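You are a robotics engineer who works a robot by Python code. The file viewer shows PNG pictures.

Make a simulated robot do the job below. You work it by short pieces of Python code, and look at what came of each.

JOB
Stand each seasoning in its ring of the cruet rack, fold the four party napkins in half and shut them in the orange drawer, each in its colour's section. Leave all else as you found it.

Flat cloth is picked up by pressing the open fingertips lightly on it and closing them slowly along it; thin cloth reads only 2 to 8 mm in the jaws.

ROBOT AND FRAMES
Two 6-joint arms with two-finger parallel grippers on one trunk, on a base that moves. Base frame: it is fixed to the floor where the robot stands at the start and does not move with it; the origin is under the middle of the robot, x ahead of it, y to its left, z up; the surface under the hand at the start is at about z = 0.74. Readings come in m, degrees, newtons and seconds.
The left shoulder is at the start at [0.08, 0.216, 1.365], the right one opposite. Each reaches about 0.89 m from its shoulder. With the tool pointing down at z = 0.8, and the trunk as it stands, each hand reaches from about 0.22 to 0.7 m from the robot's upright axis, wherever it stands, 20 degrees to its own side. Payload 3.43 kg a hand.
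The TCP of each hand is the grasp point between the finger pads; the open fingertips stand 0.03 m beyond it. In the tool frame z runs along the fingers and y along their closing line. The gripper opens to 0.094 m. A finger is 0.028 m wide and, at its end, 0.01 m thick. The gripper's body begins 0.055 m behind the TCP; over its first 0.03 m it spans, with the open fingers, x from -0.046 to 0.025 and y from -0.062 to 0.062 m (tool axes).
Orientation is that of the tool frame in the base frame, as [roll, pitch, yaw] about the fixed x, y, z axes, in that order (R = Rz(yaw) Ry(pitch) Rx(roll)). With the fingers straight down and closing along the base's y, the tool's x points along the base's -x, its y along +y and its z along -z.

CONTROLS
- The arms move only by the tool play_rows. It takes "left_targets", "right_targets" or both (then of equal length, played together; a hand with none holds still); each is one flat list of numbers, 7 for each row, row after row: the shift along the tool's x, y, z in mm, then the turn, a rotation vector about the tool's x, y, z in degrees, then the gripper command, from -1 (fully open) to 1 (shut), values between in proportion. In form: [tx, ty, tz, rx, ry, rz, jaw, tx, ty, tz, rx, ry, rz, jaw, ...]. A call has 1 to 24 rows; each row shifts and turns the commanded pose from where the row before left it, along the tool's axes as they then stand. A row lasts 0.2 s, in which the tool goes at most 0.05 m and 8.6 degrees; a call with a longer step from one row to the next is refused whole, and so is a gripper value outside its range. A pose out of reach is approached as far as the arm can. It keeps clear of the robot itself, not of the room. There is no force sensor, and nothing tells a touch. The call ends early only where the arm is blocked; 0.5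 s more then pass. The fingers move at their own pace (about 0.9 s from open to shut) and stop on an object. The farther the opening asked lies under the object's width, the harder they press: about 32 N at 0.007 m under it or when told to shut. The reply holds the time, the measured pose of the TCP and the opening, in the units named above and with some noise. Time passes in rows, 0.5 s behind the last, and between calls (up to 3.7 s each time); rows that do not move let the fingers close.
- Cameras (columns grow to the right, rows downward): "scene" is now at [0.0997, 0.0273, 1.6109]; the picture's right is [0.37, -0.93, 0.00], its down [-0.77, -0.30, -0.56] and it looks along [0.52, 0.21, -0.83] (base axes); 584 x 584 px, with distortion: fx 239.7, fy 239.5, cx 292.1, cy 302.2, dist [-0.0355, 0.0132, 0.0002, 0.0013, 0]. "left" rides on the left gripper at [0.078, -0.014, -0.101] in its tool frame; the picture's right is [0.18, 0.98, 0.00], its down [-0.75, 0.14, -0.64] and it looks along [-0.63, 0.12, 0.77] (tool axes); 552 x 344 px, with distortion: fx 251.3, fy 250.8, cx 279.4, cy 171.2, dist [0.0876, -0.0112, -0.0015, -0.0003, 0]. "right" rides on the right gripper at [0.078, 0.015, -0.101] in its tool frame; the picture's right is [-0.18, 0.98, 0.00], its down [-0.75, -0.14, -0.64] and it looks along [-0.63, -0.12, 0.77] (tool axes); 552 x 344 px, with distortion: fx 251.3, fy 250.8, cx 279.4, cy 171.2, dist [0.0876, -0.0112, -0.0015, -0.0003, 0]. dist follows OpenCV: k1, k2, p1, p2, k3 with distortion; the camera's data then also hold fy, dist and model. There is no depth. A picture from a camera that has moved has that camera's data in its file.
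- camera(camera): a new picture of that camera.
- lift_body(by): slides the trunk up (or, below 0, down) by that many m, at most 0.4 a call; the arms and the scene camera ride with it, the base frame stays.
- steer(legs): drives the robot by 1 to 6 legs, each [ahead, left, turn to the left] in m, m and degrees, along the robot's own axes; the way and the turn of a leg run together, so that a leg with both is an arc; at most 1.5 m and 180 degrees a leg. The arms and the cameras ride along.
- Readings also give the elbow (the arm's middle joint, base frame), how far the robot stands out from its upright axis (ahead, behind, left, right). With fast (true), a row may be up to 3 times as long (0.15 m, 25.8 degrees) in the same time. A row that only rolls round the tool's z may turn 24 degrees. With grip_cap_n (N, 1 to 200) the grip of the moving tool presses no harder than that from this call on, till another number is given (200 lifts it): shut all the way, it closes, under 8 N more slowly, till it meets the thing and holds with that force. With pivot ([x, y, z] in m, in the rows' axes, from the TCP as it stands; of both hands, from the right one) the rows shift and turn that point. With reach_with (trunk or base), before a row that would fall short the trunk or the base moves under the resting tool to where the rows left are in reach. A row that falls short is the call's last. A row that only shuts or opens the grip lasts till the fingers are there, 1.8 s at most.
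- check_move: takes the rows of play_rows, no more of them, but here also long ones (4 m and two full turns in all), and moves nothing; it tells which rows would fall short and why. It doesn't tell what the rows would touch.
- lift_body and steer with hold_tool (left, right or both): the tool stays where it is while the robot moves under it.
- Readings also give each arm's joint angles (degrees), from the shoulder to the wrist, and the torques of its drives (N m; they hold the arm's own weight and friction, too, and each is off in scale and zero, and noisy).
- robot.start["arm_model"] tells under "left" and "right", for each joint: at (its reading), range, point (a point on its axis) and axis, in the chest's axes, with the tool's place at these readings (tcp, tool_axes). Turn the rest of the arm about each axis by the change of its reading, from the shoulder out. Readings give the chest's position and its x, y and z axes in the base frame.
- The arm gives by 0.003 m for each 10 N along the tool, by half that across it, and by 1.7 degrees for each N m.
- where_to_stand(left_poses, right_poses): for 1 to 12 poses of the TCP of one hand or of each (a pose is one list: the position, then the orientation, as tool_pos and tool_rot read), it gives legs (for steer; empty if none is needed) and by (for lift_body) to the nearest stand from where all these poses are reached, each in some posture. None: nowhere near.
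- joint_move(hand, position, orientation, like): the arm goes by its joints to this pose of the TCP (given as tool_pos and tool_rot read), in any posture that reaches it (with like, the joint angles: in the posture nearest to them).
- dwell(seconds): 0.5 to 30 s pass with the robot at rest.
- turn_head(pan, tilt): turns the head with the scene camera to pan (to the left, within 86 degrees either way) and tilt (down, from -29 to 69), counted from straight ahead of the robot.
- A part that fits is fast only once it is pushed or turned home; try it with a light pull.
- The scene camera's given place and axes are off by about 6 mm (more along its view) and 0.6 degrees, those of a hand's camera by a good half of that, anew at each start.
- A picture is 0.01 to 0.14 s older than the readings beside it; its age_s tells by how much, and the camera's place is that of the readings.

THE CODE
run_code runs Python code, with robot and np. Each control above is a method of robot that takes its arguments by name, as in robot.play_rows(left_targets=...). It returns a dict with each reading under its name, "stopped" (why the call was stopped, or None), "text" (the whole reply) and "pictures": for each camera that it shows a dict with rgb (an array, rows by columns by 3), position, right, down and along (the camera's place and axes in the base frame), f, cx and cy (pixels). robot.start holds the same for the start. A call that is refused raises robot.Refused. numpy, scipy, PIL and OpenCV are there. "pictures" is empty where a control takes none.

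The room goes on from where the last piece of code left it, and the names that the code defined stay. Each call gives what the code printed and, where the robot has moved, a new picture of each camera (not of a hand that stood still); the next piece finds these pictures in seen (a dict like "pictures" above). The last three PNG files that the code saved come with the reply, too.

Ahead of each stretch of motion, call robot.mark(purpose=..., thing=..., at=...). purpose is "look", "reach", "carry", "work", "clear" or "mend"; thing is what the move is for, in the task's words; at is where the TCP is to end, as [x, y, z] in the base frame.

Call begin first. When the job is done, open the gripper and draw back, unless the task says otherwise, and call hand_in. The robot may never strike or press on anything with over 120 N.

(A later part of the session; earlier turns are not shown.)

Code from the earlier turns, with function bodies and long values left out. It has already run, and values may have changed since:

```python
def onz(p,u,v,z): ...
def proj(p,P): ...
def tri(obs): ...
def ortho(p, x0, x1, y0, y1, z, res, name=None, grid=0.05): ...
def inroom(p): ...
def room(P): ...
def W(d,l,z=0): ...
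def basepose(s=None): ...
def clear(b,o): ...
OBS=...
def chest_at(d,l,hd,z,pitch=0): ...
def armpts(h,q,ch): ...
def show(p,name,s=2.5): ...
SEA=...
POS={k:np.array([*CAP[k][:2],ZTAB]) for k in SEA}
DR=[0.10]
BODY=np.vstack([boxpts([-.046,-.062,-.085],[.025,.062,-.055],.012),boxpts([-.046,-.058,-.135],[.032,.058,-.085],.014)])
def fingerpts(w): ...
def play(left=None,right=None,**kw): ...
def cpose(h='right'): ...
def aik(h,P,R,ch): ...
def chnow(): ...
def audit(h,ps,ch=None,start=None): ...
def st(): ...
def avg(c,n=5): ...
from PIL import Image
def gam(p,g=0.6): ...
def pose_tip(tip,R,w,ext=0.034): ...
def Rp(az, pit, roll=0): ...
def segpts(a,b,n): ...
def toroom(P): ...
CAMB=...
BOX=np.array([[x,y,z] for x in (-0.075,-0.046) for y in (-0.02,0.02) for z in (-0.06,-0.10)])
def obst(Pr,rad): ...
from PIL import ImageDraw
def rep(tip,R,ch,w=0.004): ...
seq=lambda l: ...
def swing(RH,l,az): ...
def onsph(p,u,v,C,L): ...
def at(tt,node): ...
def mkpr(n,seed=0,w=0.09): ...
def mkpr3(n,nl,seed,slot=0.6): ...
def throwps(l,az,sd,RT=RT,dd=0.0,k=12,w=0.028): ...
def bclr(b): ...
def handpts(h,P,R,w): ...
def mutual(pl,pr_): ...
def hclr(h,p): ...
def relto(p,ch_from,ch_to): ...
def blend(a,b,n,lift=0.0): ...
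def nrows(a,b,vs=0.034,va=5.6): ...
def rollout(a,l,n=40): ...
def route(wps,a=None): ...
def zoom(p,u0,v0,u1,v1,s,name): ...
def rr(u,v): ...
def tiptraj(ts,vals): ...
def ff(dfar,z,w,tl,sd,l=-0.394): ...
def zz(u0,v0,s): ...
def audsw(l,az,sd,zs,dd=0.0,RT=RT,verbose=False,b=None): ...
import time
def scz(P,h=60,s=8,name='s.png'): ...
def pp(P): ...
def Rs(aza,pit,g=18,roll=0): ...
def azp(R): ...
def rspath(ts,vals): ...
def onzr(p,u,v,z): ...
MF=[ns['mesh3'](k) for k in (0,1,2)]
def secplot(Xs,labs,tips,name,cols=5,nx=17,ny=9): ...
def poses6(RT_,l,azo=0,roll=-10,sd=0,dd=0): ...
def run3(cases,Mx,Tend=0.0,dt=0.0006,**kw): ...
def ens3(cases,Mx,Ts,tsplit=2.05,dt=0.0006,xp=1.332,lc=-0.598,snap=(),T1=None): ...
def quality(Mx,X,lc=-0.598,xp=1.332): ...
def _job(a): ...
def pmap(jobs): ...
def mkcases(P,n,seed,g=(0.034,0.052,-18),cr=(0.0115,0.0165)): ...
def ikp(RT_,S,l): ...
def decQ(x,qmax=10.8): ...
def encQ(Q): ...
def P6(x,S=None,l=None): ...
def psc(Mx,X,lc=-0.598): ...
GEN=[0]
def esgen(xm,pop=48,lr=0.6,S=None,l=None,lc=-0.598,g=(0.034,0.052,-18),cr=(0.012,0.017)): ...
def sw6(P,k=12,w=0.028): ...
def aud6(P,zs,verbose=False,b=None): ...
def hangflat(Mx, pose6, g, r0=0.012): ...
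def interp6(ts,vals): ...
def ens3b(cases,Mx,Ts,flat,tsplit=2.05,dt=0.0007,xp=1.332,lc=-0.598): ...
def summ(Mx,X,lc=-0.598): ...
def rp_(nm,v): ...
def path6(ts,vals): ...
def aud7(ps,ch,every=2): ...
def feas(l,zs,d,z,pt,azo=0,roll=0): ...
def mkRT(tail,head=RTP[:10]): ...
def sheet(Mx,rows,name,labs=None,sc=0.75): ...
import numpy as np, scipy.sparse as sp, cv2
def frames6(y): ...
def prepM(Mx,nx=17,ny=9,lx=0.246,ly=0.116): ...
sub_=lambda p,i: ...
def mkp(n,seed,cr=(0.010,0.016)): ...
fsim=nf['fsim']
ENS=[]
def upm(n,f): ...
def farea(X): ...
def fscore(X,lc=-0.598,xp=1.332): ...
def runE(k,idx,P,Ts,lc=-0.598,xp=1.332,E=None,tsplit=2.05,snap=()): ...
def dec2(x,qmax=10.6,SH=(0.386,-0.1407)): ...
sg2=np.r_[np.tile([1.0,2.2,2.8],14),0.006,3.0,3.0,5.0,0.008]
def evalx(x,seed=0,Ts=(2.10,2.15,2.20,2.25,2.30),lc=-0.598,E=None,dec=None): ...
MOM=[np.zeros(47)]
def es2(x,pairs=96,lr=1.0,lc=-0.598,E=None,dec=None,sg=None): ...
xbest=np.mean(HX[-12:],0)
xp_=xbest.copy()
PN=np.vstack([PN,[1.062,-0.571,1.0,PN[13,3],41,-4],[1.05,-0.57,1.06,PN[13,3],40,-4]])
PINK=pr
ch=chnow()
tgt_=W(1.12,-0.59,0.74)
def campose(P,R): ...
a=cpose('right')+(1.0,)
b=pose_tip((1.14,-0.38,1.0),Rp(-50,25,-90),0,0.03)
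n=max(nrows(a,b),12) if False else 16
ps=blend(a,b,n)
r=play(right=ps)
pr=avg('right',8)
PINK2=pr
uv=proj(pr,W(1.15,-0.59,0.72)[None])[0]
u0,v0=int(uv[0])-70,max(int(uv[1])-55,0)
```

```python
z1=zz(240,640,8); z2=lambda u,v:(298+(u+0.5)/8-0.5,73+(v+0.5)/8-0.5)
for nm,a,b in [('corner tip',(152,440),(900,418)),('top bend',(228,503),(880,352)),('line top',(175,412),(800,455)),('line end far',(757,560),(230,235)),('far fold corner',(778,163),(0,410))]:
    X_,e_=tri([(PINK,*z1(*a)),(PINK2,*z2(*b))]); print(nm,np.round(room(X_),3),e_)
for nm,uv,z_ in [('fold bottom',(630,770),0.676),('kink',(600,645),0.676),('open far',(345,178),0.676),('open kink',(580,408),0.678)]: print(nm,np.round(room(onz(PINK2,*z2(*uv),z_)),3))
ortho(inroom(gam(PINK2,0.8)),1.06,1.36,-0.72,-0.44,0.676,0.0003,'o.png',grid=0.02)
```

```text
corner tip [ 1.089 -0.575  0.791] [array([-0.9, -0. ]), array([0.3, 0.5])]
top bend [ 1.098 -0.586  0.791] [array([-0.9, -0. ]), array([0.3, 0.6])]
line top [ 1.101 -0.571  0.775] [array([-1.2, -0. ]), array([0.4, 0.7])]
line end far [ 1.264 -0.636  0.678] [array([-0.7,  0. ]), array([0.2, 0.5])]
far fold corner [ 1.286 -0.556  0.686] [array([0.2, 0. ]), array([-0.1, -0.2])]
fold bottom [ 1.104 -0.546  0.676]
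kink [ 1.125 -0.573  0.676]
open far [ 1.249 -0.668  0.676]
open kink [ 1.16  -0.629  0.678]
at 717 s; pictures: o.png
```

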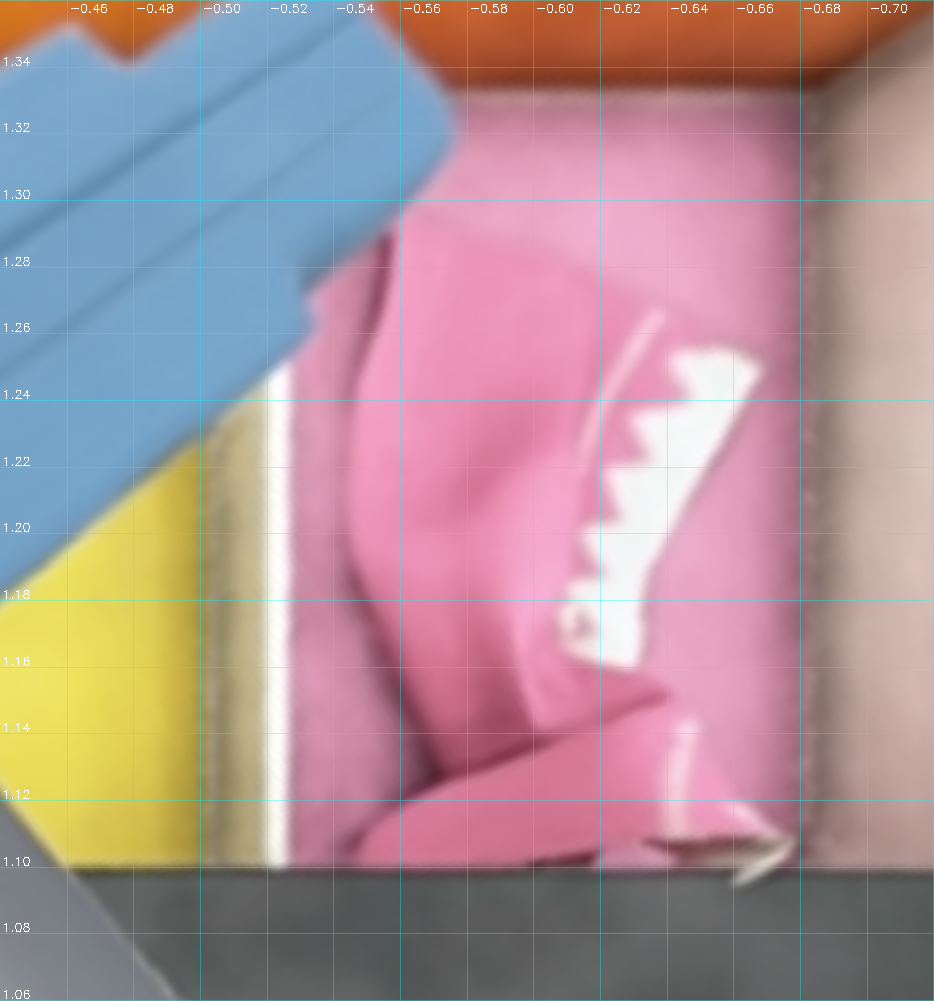

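```python
t_=time.time(); print(POS, {k:v for k,v in SEA.items() if k in('teal','purple','orange')}); print(OBS)
def clr2(P,R,ch,w=0.0):
    q,m=aik('right',P,R,ch); mg=np.delete(m,2).min()
    if mg<0.5: return mg,None,None,q
    ap=[np.array(x) for x in armpts('right',q,ch)]
    arm=np.vstack([segpts(ap[0],ap[1],8),segpts(ap[1],ap[2],16),segpts(ap[2],room(P-R[:,2]*0.135),4)])
    rad=np.array([0.055]*8+[0.052]*3+[0.045]*11+[0.05]*2+[0.05,0.047,0.043,0.04])
    a=obst(arm,rad); b=obst(toroom(P+np.vstack([BODY[::2],CAMB,BOX])@R.T),0.0); f=obst(toroom(P+fingerpts(w)@R.T),0.0)
    return mg,{k:min(a[k],b[k]) for k in a},f['table'],q
def search(tip,b,zss,pts,azs,ros,skip=()):
    out=[]
    for zs in zss:
        ch=chest_at(*b,zs)
        for pt in pts:
            for az in azs:
                R=Rp(az,pt,0); P=W(*tip)-0.03*R[:,2]
                if np.delete(aik('right',P,R,ch)[1],2).min()<0.5: continue
                for ro in ros:
                    R=Rp(az,pt,ro); mg,o,ft,q=clr2(P,R,ch)
                    if o is None: continue
                    k=min((k for k in o if k not in skip),key=o.get); out.append((round(float(o[k]),3),k,round(float(ft),3),zs,pt,az,ro,round(float(mg),1)))
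    return sorted(out,reverse=True)[:3]
for tip_ in [(1.10,-0.565,0.80),(1.10,-0.58,0.80),(1.10,-0.565,0.79),(1.095,-0.60,0.80)]:
    print(tip_,search(tip_,basepose(),(0.96,0.99,1.02,1.05,1.08),(24,28,32,36,40,44),(-30,-36,-42,-48,-54),(0,-45,-90)))
print(time.time()-t_)
```

```text
{'red': array([ 0.9155, -0.7235,  0.809 ]), 'blue': array([ 0.916, -0.648,  0.809]), 'orange': array([ 0.9155, -0.572 ,  0.809 ]), 'teal': array([ 0.9155, -0.4945,  0.809 ]), 'brown': array([ 0.8188, -0.7085,  0.809 ]), 'green': array([ 0.8195, -0.6087,  0.809 ]), 'purple': array([ 0.8195, -0.509 ,  0.809 ])} {'orange': {'r': 0.0152, 'hb': 0.073, 'h': 0.073, 'rc': 0.015}, 'teal': {'r': 0.012, 'hb': 0.069, 'h': 0.069, 'rc': 0.0118}, 'purple': {'r': 0.0223, 'hb': 0.082, 'h': 0.133, 'rc': 0.011}}
{'stool1': (-0.05, 0.63), 'stool2': (-0.33, 0.54), 'legN': (0.492, 0.122), 'legN2': (0.532, 0.122), 'legF': (1.03, 0.12), 'legF2': (1.07, 0.12), 'legF3': (1.08, 0.07), 'tub1': (0.61, 0.87), 'tub2': (0.71, 0.87), 'tub3': (1.1, 0.84), 'tub4': (1.2, 0.84), 'red': (0.37, -0.283), 'cheq': (1.82, 0.41), 'yg': (1.46, -0.78), 'chair': (2.2, 0.2), 'nut': (0.829, 0.512), 'legN3': (0.492, 0.082), 'red2': (0.41, -0.283), 'red3': (0.37, -0.33)}
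(1.1, -0.565, 0.8) [(0.007, 'rack', 0.002, 0.99, 40, -36, -45, 0.7), (0.003, 'table', 0.002, 0.99, 36, -42, 0, 3.5), (0.003, 'rack', 0.002, 1.02, 36, -42, 0, 1.9)]
(1.1, -0.58, 0.8) [(-0.0, 'teal', 0.002, 1.05, 32, -36, 0, 1.0), (-0.0, 'teal', 0.002, 1.02, 32, -36, 0, 3.6), (-0.0, 'teal', 0.0, 1.05, 32, -36, -45, 1.0)]
(1.1, -0.565, 0.79) [(0.0, 'table', 0.0, 1.05, 32, -36, 0, 3.7), (0.0, 'table', 0.0, 1.05, 32, -36, -45, 3.7), (0.0, 'table', 0.0, 1.05, 32, -36, -90, 1.0)]
(1.095, -0.6, 0.8) [(0.0, 'table', 0.0, 1.02, 24, -48, -45, 1.1), (0.0, 'table', 0.0, 1.02, 24, -48, -90, 1.1), (0.0, 'table', 0.0, 0.99, 32, -42, -45, 1.0)]
4.536007404327393
at 717 s; pictures: none, as the robot has not moved
```

```python
print(np.round(BODY.min(0),3),np.round(BODY.max(0),3),np.round(CAMB.min(0),3),np.round(CAMB.max(0),3),np.round(BOX.min(0),3),np.round(BOX.max(0),3))
def shoulder(b): 
    h=np.radians(b[2]); return np.array([b[0]+0.0798*np.cos(h)+0.2157*np.sin(h),b[1]+0.0798*np.sin(h)-0.2157*np.cos(h)])
tg=np.array([1.105,-0.58]); print('now',np.linalg.norm(shoulder(basepose())-tg),bclr(basepose()))
from scipy.optimize import minimize
for cl_ in (0.03,0.02,0.012):
    best=None
    for h0_ in (25,32,38,45,55):
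        s=minimize(lambda b:np.linalg.norm(shoulder([b[0],b[1],b[2]*100])-tg),[0.18,-0.01,h0_/100],constraints=[{'type':'ineq','fun':lambda b,o=o:clear(np.array([b[0],b[1],b[2]*100]),o)-cl_} for o in OBS.values()],method='SLSQP')
        if s.success and (best is None or s.fun<best.fun): best=s
    b=[best.x[0],best.x[1],best.x[2]*100]; print(cl_,np.round(b,4),round(best.fun,4),np.round(shoulder(b),3),{k:round(float(clear(np.array(b),o)),3) for k,o in OBS.items() if clear(np.array(b),o)<0.06})
```

```text
[-0.046 -0.062 -0.135] [ 0.032  0.062 -0.055] [ 0.03  -0.007 -0.15 ] [ 0.1    0.037 -0.086] [-0.075 -0.02  -0.1  ] [-0.046  0.02  -0.06 ]
now 0.8396861607320583 0.031285087097723346
0.03 [ 2.11100e-01 -2.94000e-02  4.26885e+01] 0.8208 [ 0.416 -0.134] {'legN': 0.057, 'red': 0.03, 'legN3': 0.03, 'red2': 0.039}
0.02 [ 2.306e-01 -3.430e-02  4.207e+01] 0.8015 [ 0.434 -0.141] {'legN': 0.047, 'red': 0.02, 'legN3': 0.02, 'red2': 0.028}
0.012 [ 2.46100e-01 -3.86000e-02  4.15955e+01] 0.7861 [ 0.449 -0.147] {'legN': 0.039, 'red': 0.012, 'legN3': 0.012, 'red2': 0.02, 'red3': 0.058}
at 717 s; pictures: none, as the robot has not moved
```

```python
def obst(Pr,rad):
    out={}
    for k,p in POS.items():
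        s=SEA[k]; dr=np.hypot(Pr[:,0]-p[0],Pr[:,1]-p[1])
        d1=np.hypot(np.maximum(dr-s['r'],0),np.maximum(Pr[:,2]-p[2]-s['hb'],0))
        d2=np.hypot(np.maximum(dr-s['rc'],0),np.maximum(Pr[:,2]-p[2]-s['h'],0))
        d3=np.hypot(np.maximum(dr-s['r']-0.009,0),np.maximum(Pr[:,2]-0.836,0))
        out[k]=(np.minimum(np.minimum(d1,d2),d3)-rad).min()
    def bx(lo,hi): 
        e=np.maximum(np.maximum(np.array(lo)-Pr,Pr-np.array(hi)),0); return (np.linalg.norm(e,axis=1)-rad).min()
    out['table']=bx((0.47,-0.787,0.76),(1.09,0.132,0.79)); out['rack']=bx((0.765,-0.762,0.79),(0.967,-0.457,0.811))
    out['panel']=bx((1.069+DR[0],-0.72,0.64),(1.087+DR[0],0.06,0.755))
    return out
B2=(0.211,-0.0294,42.7); B3=(0.221,-0.032,42.4); t_=time.time()
for b in (B2,B3):
  print(b,round(bclr(b),3))
  for tip_ in [(1.115,-0.56,0.78),(1.112,-0.585,0.783),(1.11,-0.61,0.79)]:
    print(tip_,search(tip_,b,(0.99,1.02,1.05,1.08,1.11),(32,36,40,44,48),(-30,-36,-42,-48),(0,-45,-90,45)))
print(time.time()-t_)
```

```text
(0.211, -0.0294, 42.7) 0.03
(1.115, -0.56, 0.78) [(0.004, 'table', 0.0, 1.05, 40, -30, 0, 0.7), (0.004, 'table', 0.0, 1.02, 40, -30, 0, 3.2), (0.004, 'table', 0.0, 1.02, 40, -36, 0, 2.8)]
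(1.112, -0.585, 0.783) [(0.0, 'table', 0.0, 1.05, 32, -42, 45, 0.9), (0.0, 'table', 0.0, 1.05, 32, -42, 0, 0.9), (0.0, 'table', 0.0, 1.05, 32, -42, -45, 0.9)]
(1.11, -0.61, 0.79) [(-0.007, 'teal', 0.0, 0.99, 32, -42, 45, 1.0), (-0.007, 'teal', 0.0, 0.99, 32, -42, 0, 1.0), (-0.007, 'teal', 0.0, 0.99, 32, -42, -45, 1.0)]
(0.221, -0.032, 42.4) 0.025
(1.115, -0.56, 0.78) [(0.011, 'table', 0.0, 1.05, 44, -30, 0, 1.3), (0.011, 'table', 0.0, 1.05, 44, -36, 0, 1.0), (0.011, 'table', 0.0, 1.02, 44, -30, 0, 3.5)]
(1.112, -0.585, 0.783) [(0.007, 'table', 0.0, 1.02, 40, -42, 0, 1.6), (0.007, 'table', 0.0, 0.99, 40, -48, 0, 0.7), (0.005, 'orange', 0.0, 1.02, 40, -36, 0, 2.8)]
(1.11, -0.61, 0.79) [(0.001, 'table', 0.0, 0.99, 36, -42, 0, 2.3), (0.0, 'table', 0.0, 1.02, 32, -48, 45, 1.5), (0.0, 'table', 0.0, 1.02, 32, -48, 0, 1.5)]
5.01291561126709
at 717 s; pictures: none, as the robot has not moved
```

```python
SH3=tuple(shoulder(B3)); print(SH3)
dec3=lambda x:dec2(x,SH=SH3)
Pb=dec2(xbest)[0]; x3=xbest.copy(); x3[42:47]=(-0.585,-6,6,-6,1.064)
x3[:42]=ikp(np.c_[Pb[:,0]+0.012,Pb[:,2],Pb[:,4]],np.array([*SH3,1.064]),-0.585).ravel()
TW=[np.array([2.09,2.17,2.25]),0.08]
def es2(x,pairs=96,lr=1.0,lc=-0.598,E=None,dec=None,sg=None):
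    dec=dec or dec2; sg=sg2 if sg is None else sg
    k=GEN[0]%2; GEN[0]+=1; r_=np.random.default_rng(GEN[0]); eps=r_.standard_normal((pairs,len(x))); 
    e3=eps[:,:42].reshape(pairs,14,3); e3[:]=0.75*e3+0.45*r_.standard_normal((pairs,1,3))+0.35*(np.roll(e3,1,1)+np.roll(e3,-1,1)); eps[:,:42]=e3.reshape(pairs,42)
    eps=np.vstack([eps,-eps]); D=[dec(x+sg*e) for e in eps]; idx=np.tile(r_.integers(0,len((E or ENS)[k][0]['c']),pairs),2); Ts=np.tile(TW[0]+r_.uniform(0,TW[1],(pairs,1)),(2,1))
    X,hit,_=runE(k,idx,np.array([d[0] for d in D]),Ts,lc=lc,E=E); f=fscore(X,lc)[0].reshape(-1,3).mean(1)-np.array([d[1] for d in D])-np.nan_to_num(hit)*0.5
    gr=((f[:pairs]-f[pairs:])[:,None]/2*eps[:pairs]).mean(0); MOM[0]=0.6*MOM[0]+0.4*gr; xn=x+lr*sg*MOM[0]*12
    Qc=dec(xn)[2].ravel(); xn[:42]=np.clip(xn[:42],Qc-1.5,Qc+1.5); print('%.2f'%f.mean(),end=' '); return xn
t_=time.time(); o_=evalx(xp_,Ts=(2.22,2.28,2.32,2.36,2.42))
X,_,_=runE(1,np.arange(6),np.tile(dec2(xp_)[0],(6,1,1)),np.tile([2.28,2.34,2.40],(6,1)))
sheet(MF[1],[[X[:,3*i+j] for i in range(6)] for j in range(3)],'m.png',sc=0.7)
evalx(x3,dec=dec3,Ts=(2.10,2.16,2.22,2.28,2.33)); MOM[0]=np.zeros(47); HX=[]
while time.time()-t_<540: x3=es2(x3,lr=1.5,dec=dec3); HX.append(x3.copy())
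print(np.round(dec3(x3)[0][:,[0,2,4]],3).tolist(),x3[42:])
```

```text
(np.float64(0.42537576118375464), np.float64(-0.13747548644382201))
p [0.69 0.74 0.48 0.22 0.14] area [0.81 0.82 0.68 0.51 0.37] l -0.576+-0.014 yaw -4.9 out 0.09 hit 0.009
p [0.7  0.63 0.7  0.78 0.49] area [0.79 0.77 0.81 0.84 0.67] l -0.595+-0.010 yaw -7.0 out 0.04 hit 0.000
0.62 0.63 0.64 0.66 0.63 0.68 0.68 0.66 0.67 0.68 0.68 0.67 0.65 0.64 0.67 0.69 0.66 0.71 0.67 [[1.034, 1.131, 32.504], [1.071, 1.133, 30.495], [1.105, 1.151, 24.571], [1.087, 1.196, 19.435], [1.046, 1.202, 22.546], [1.049, 1.254, 17.586], [1.095, 1.199, 20.741], [1.07, 1.179, 25.192], [1.032, 1.138, 32.303], [1.053, 1.138, 34.572], [1.095, 1.052, 36.46], [1.122, 1.096, 26.099], [1.111, 0.99, 35.486], [1.093, 0.989, 38.137]] [-0.58416271 -7.76741866  5.89639587 -7.92600158  1.07309769]
at 717 s; pictures: m.png
```

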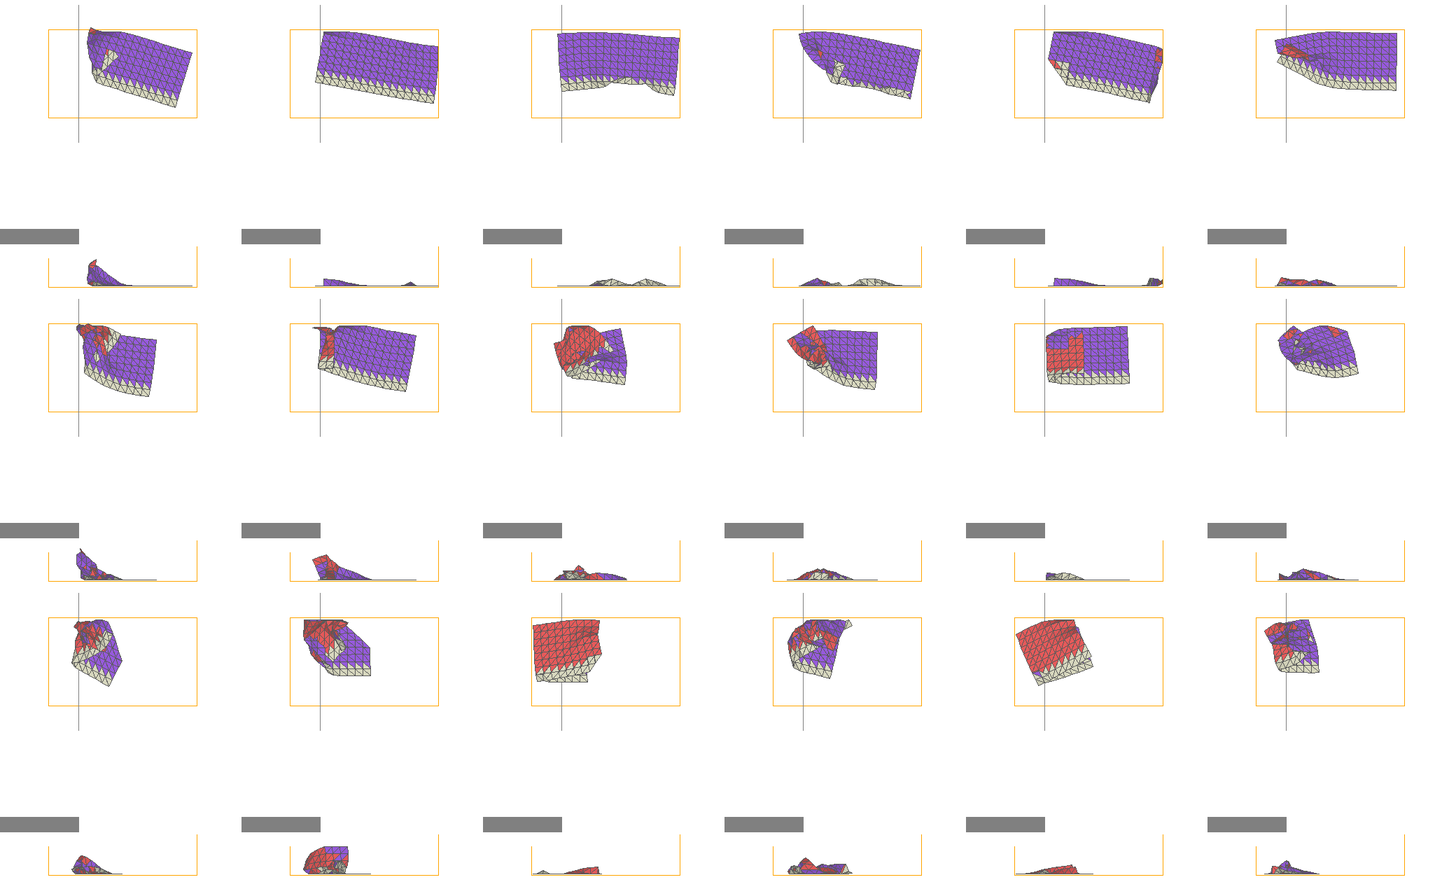

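```python
import time, inspect
st()
```

```text
at 717 s; pictures: none, as the robot has not moved
```

```python
pr=avg('right',6); sc_=avg('scene',6)
show(gam(pr,0.7),'a.png',2.5)
Image.fromarray(gam(sc_,0.8)['rgb']).resize((1168,1168),Image.BICUBIC).save('b.png')
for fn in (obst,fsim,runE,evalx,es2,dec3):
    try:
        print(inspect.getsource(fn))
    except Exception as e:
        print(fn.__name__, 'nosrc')
print(basepose())
```

```text
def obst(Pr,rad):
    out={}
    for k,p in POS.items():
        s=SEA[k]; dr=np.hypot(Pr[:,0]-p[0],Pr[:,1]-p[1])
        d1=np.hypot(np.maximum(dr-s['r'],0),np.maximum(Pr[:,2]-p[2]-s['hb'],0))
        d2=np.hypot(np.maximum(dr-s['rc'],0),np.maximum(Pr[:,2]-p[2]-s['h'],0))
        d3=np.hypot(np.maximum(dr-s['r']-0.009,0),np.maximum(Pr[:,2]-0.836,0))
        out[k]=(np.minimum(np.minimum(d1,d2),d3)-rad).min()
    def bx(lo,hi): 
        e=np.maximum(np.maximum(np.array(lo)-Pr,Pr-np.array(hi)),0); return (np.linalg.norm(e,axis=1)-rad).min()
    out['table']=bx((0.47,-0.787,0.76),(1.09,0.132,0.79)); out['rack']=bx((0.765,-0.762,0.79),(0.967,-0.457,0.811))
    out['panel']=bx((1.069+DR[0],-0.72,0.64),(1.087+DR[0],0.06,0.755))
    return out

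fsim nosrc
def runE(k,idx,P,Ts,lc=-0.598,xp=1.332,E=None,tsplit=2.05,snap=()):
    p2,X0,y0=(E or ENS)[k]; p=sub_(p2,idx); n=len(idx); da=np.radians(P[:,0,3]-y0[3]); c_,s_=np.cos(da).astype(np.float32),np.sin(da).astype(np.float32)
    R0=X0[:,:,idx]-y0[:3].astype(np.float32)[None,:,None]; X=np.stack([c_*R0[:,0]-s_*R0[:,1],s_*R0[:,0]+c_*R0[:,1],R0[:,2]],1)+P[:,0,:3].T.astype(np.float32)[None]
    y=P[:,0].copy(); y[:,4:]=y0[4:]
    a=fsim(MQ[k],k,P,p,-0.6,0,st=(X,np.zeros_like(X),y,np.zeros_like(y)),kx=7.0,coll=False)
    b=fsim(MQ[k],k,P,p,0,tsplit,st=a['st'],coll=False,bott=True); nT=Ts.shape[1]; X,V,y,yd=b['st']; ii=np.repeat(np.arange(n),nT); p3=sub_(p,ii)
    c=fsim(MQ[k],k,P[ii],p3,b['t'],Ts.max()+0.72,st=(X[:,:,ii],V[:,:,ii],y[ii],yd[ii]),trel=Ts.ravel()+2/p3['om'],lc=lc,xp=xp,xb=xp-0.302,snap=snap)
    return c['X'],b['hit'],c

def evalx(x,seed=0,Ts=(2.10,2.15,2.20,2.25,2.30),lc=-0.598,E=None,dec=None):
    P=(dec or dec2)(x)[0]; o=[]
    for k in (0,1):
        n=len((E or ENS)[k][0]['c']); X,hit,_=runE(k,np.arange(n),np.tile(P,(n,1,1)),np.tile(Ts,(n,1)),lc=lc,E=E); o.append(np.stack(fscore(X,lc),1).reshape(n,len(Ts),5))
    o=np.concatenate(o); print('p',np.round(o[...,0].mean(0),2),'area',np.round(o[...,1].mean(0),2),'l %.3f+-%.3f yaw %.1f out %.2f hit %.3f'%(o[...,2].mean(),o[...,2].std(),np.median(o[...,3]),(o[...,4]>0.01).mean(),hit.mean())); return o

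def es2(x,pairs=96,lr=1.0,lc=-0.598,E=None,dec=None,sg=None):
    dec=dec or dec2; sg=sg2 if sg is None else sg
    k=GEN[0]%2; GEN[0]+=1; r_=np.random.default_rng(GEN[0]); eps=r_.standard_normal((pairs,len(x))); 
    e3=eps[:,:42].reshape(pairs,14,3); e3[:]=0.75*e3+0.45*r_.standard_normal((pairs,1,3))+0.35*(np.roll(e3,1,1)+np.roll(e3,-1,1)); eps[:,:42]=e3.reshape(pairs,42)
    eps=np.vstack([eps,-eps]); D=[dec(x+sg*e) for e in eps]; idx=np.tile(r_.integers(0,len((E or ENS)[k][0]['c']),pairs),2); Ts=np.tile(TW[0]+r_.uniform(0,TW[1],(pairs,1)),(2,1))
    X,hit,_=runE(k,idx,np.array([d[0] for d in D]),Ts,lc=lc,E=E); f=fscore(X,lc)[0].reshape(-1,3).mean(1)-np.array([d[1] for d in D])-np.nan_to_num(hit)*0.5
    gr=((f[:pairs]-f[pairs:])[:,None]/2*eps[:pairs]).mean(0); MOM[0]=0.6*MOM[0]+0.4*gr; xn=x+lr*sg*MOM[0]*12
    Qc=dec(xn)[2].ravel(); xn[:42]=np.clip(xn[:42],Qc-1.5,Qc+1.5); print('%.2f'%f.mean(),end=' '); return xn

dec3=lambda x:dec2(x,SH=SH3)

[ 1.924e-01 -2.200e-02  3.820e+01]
at 717 s; pictures: a.png, b.png
```

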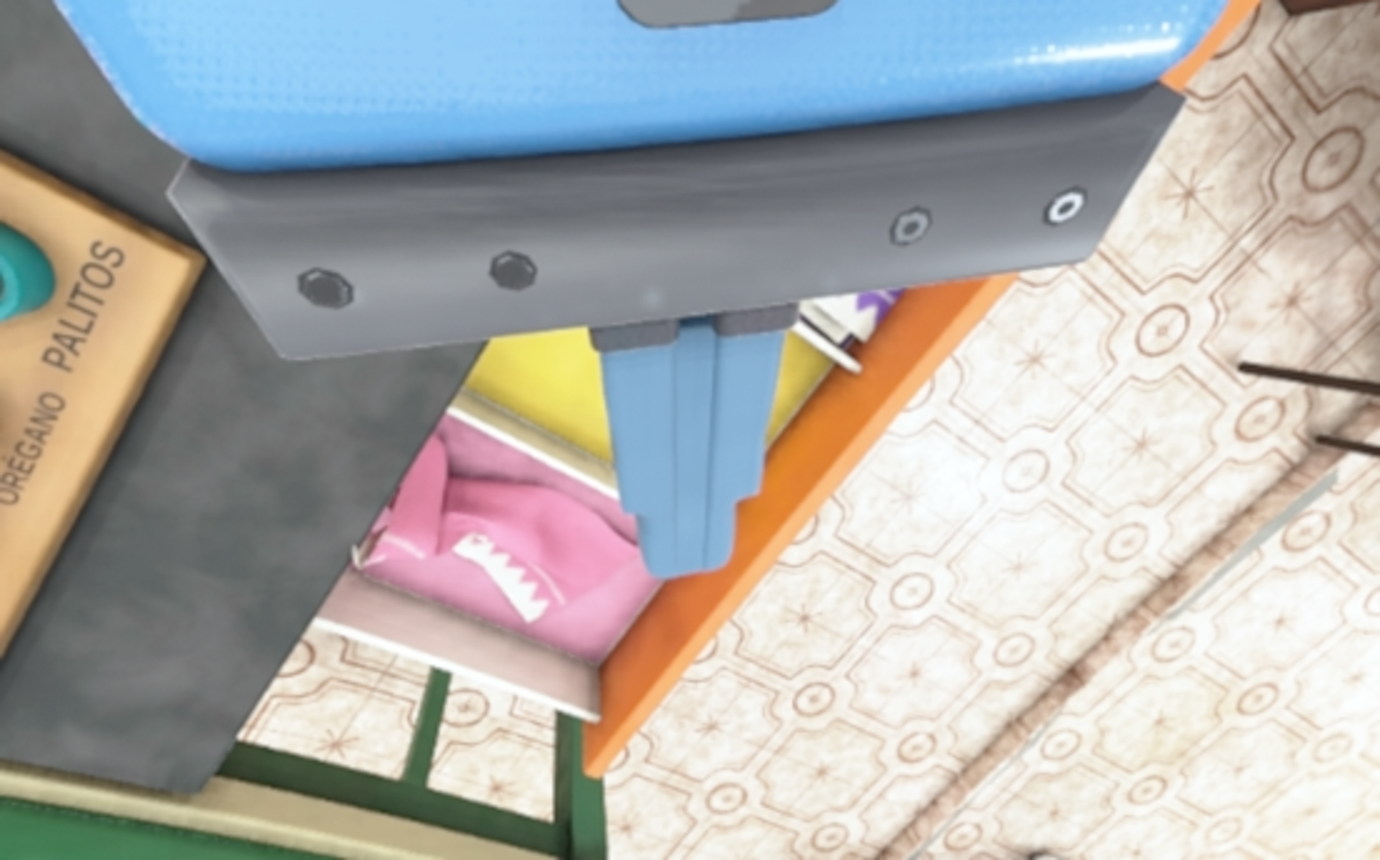

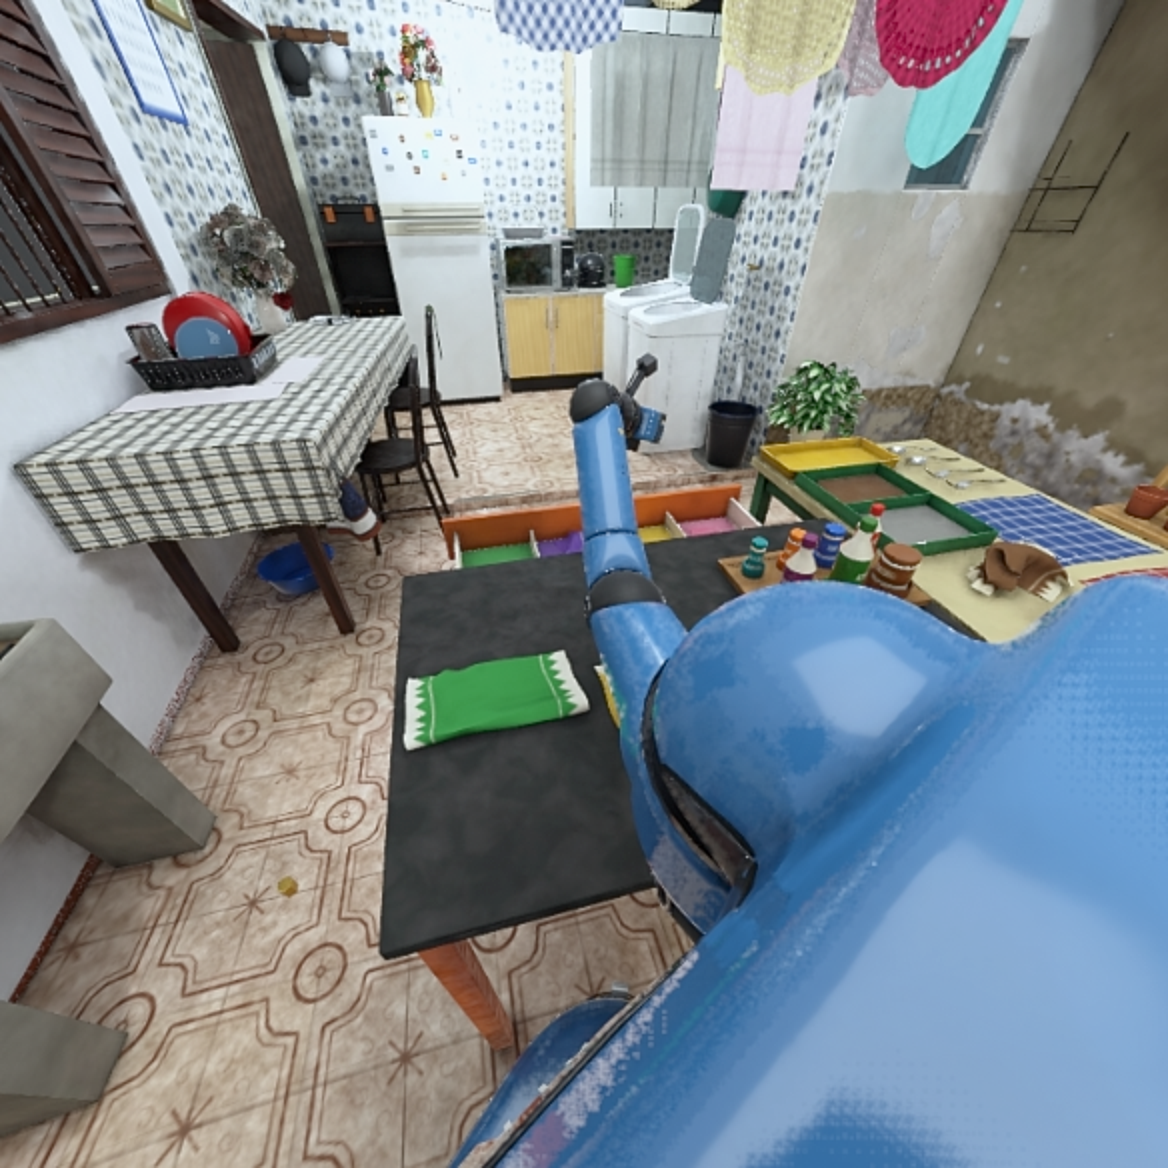

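```python
zoom(gam(pr,0.9),300,360,700,720,9,'a.png')
im=Image.fromarray(sc_['rgb']).crop((310,235,390,290)).resize((1280,880),Image.LANCZOS); im.save('b.png')
print(pr['position'],room(pr['position']),room(sc_['position']))
for q in [(1.089,-0.575,0.791),(1.098,-0.586,0.791),(1.101,-0.571,0.775),(1.09,-0.55,0.79),(1.09,-0.65,0.79)]:
    u=proj(sc_,W(*q)); print(q,u,(np.array(u).ravel()[:2]-[310,235])*16)
```

```text
[1.08659364 0.27834187 1.13042266] [ 1.0742 -0.3229  1.1304] [ 0.302  -0.0242  1.324 ]
(1.089, -0.575, 0.791) [[371.01189564 263.34917047]] [976.19033032 453.58672752]
(1.098, -0.586, 0.791) [[372.27772803 262.00077511]] [996.4436485  432.01240178]
(1.101, -0.571, 0.775) [[368.09187463 265.2532862 ]] [929.46999409 484.05257919]
(1.09, -0.55, 0.79) [[365.60620697 264.15165409]] [889.69931151 466.42646537]
(1.09, -0.65, 0.79) [[386.26116056 261.32940741]] [1220.17856899  421.27051849]
at 717 s; pictures: a.png, b.png
```

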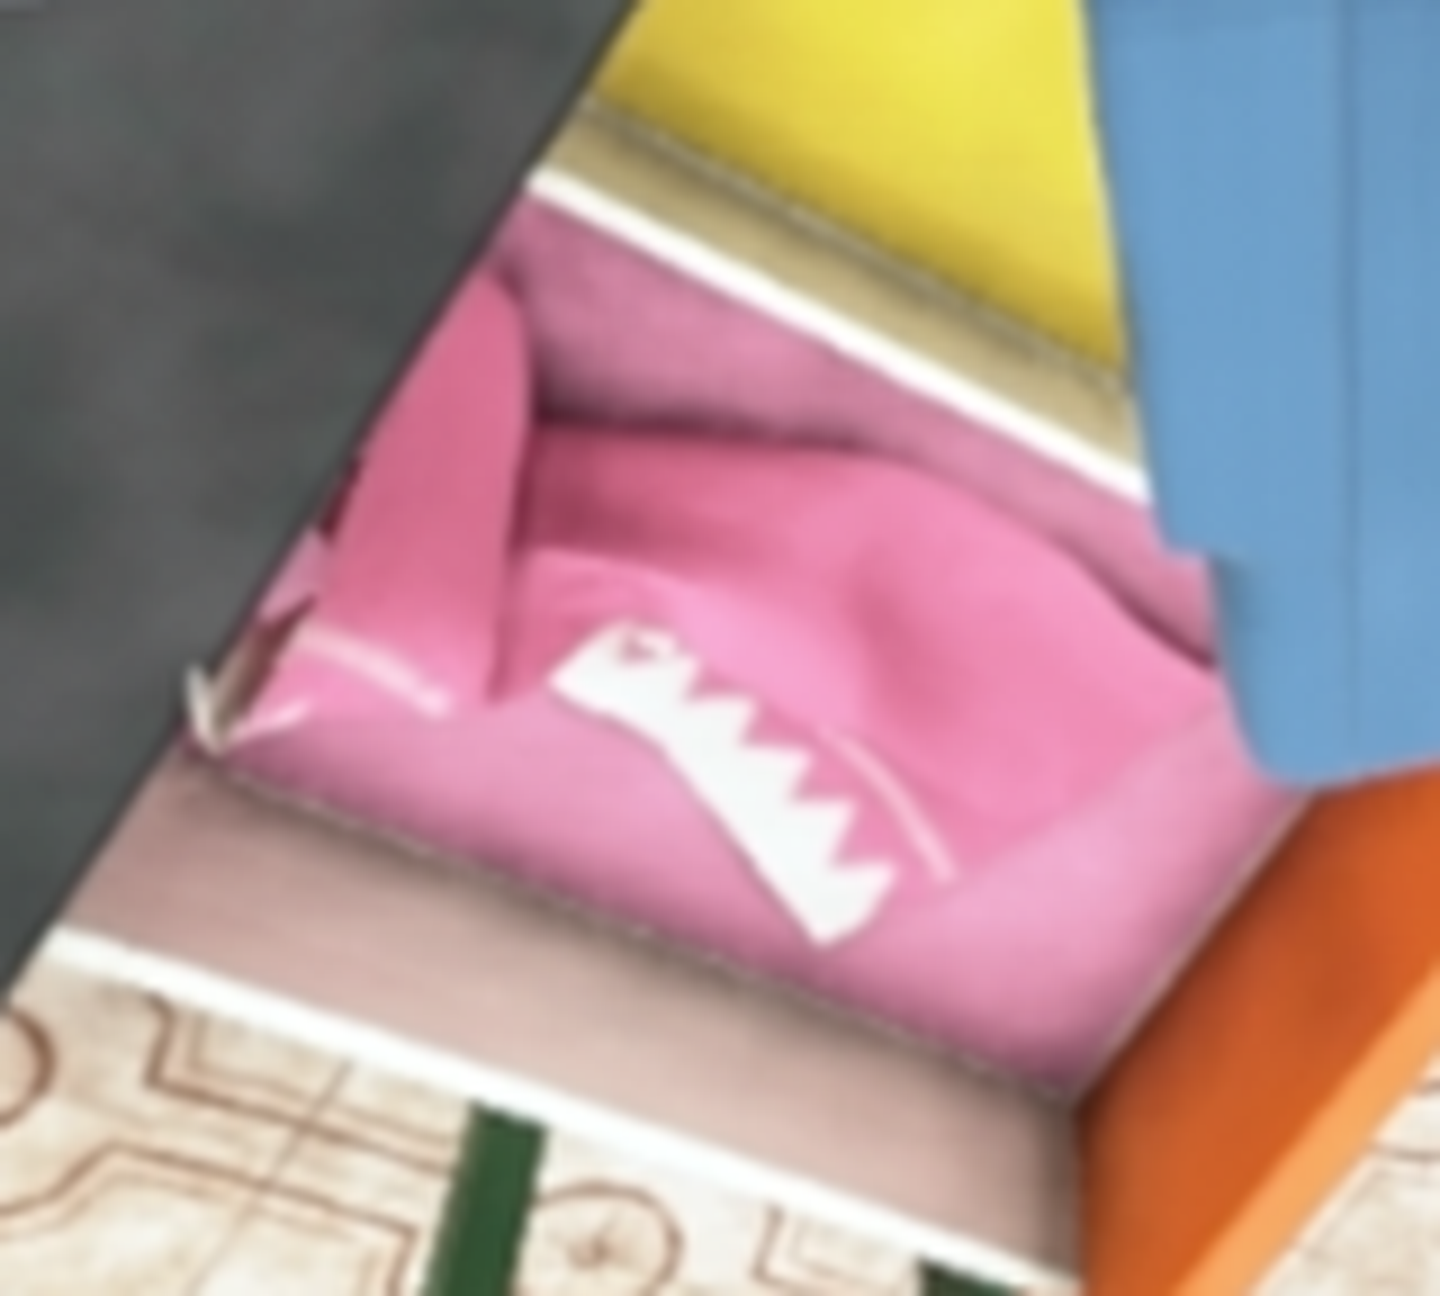

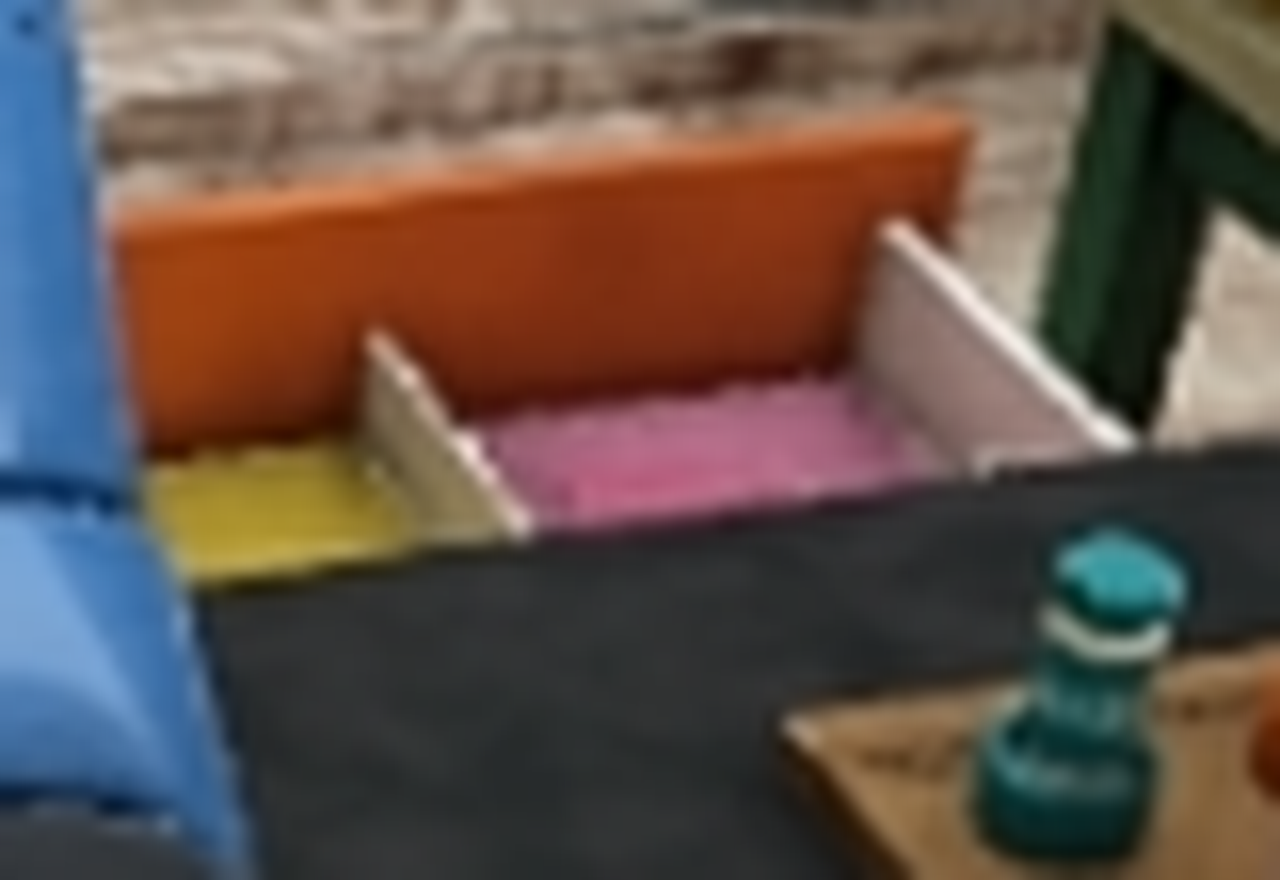

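```python
g_=globals()
for k_ in ('TL','vals','jl','t_a','tprev'):
    print(k_,repr(globals()[k_])[:900])
print(np.round(PN,3))
print({k:(np.round(np.percentile(v,[0,50,100]),4)) for k,v in ENS[0][0].items()})
```

```text
TL [(527.8, 0.0934)]
vals [(np.float64(1.16), np.float64(-0.2666), np.float64(0.7805), 47), (1.172, -0.264, 0.84, 37), (1.165, -0.262, 0.99, 20), (1.12, -0.262, 1.09, 12), (1.066, -0.262, 1.144, 9)]
jl 0.15074309978768585
t_a None
tprev 540.0
[[  1.013  -0.567   1.107 -26.212  34.815  -4.   ]
 [  1.053  -0.57    1.111 -24.762  33.02   -4.   ]
 [  1.092  -0.573   1.114 -23.48   29.258  -4.   ]
 [  1.072  -0.571   1.177 -24.104  21.853  -4.   ]
 [  1.027  -0.568   1.189 -25.693  23.605  -4.   ]
 [  1.032  -0.569   1.234 -25.504  18.517  -4.   ]
 [  1.081  -0.572   1.189 -23.828  19.918  -4.   ]
 [  1.048  -0.57    1.178 -24.947  24.227  -4.   ]
 [  1.012  -0.567   1.134 -26.28   31.554  -4.   ]
 [  1.051  -0.57    1.139 -24.853  30.203  -4.   ]
 [  1.094  -0.573   1.044 -23.409  33.621  -4.   ]
 [  1.117  -0.575   1.095 -22.671  23.037  -4.   ]
 [  1.105  -0.574   0.971 -23.04   33.948  -4.   ]
 [  1.081  -0.572   0.945 -23.837  40.824  -4.   ]
 [  1.062  -0.571   1.    -23.837  41.     -4.   ]
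 [  1.05   -0.57    1.06  -23.837  40.     -4.   ]]
{'c': array([0.0101, 0.0123, 0.0159]), 'mu': array([0.3234, 0.6589, 0.8996]), 'om': array([16.0434, 19.9994, 24.9715]), 'k1': array([1.4092, 1.9691, 2.695 ]), 'k2': array([0.    , 0.8604, 1.9507]), 'muf': array([0.3051, 0.6267, 0.9851]), 'bd': array([0.002 , 0.0037, 0.0059]), 'ga': array([-25.8944, -15.798 ,  -4.2707]), 'gx': array([0.024 , 0.0335, 0.04  ]), 'gy': array([0.0483, 0.0529, 0.0597]), 'ext': array([0.0027, 0.0133, 0.0177]), 'hw': array([0.0141, 0.0168, 0.02  ])}
at 717 s; pictures: none, as the robot has not moved
```

```python
print(room(PINK['position']),room(PINK2['position']),room(pr['position']))
def zc(p,c,hw=45,s=14,name='a.png',marks=(),g=0.9):
    u=np.array(proj(p,W(*c))).ravel()[:2]; U=np.array([551-u[0],343-u[1]]); x0,y0=int(U[0]-hw),int(U[1]-hw)
    im=Image.fromarray(gam(p,g)['rgb']).rotate(180).crop((x0,y0,x0+2*hw,y0+2*hw)).resize((2*hw*s,2*hw*s),Image.LANCZOS); dr_=ImageDraw.Draw(im)
    for m_ in marks:
        v=np.array(proj(p,W(*m_[:3]))).ravel()[:2]; a=(551-v[0]-x0+0.5)*s; b=(343-v[1]-y0+0.5)*s; dr_.ellipse((a-4,b-4,a+4,b+4),outline=m_[3] if len(m_)>3 else 'cyan',width=2)
    im.save(name); return lambda a,b:(551-(a/s-0.5+x0),343-(b/s-0.5+y0))
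mk=[(1.089,-0.575,0.791),(1.098,-0.586,0.791),(1.101,-0.571,0.775),(1.10,-0.546,0.68)]+[(1.09,l_,0.789,'yellow') for l_ in np.arange(-0.64,-0.5,0.02)]
fA=zc(PINK,(1.13,-0.58,0.74),name='a.png',marks=mk); fB=zc(pr,(1.13,-0.58,0.74),name='b.png',marks=mk)
```

```text
[ 0.918  -0.6017  1.1377] [ 1.0742 -0.3229  1.1304] [ 1.0742 -0.3229  1.1304]
at 717 s; pictures: a.png, b.png
```

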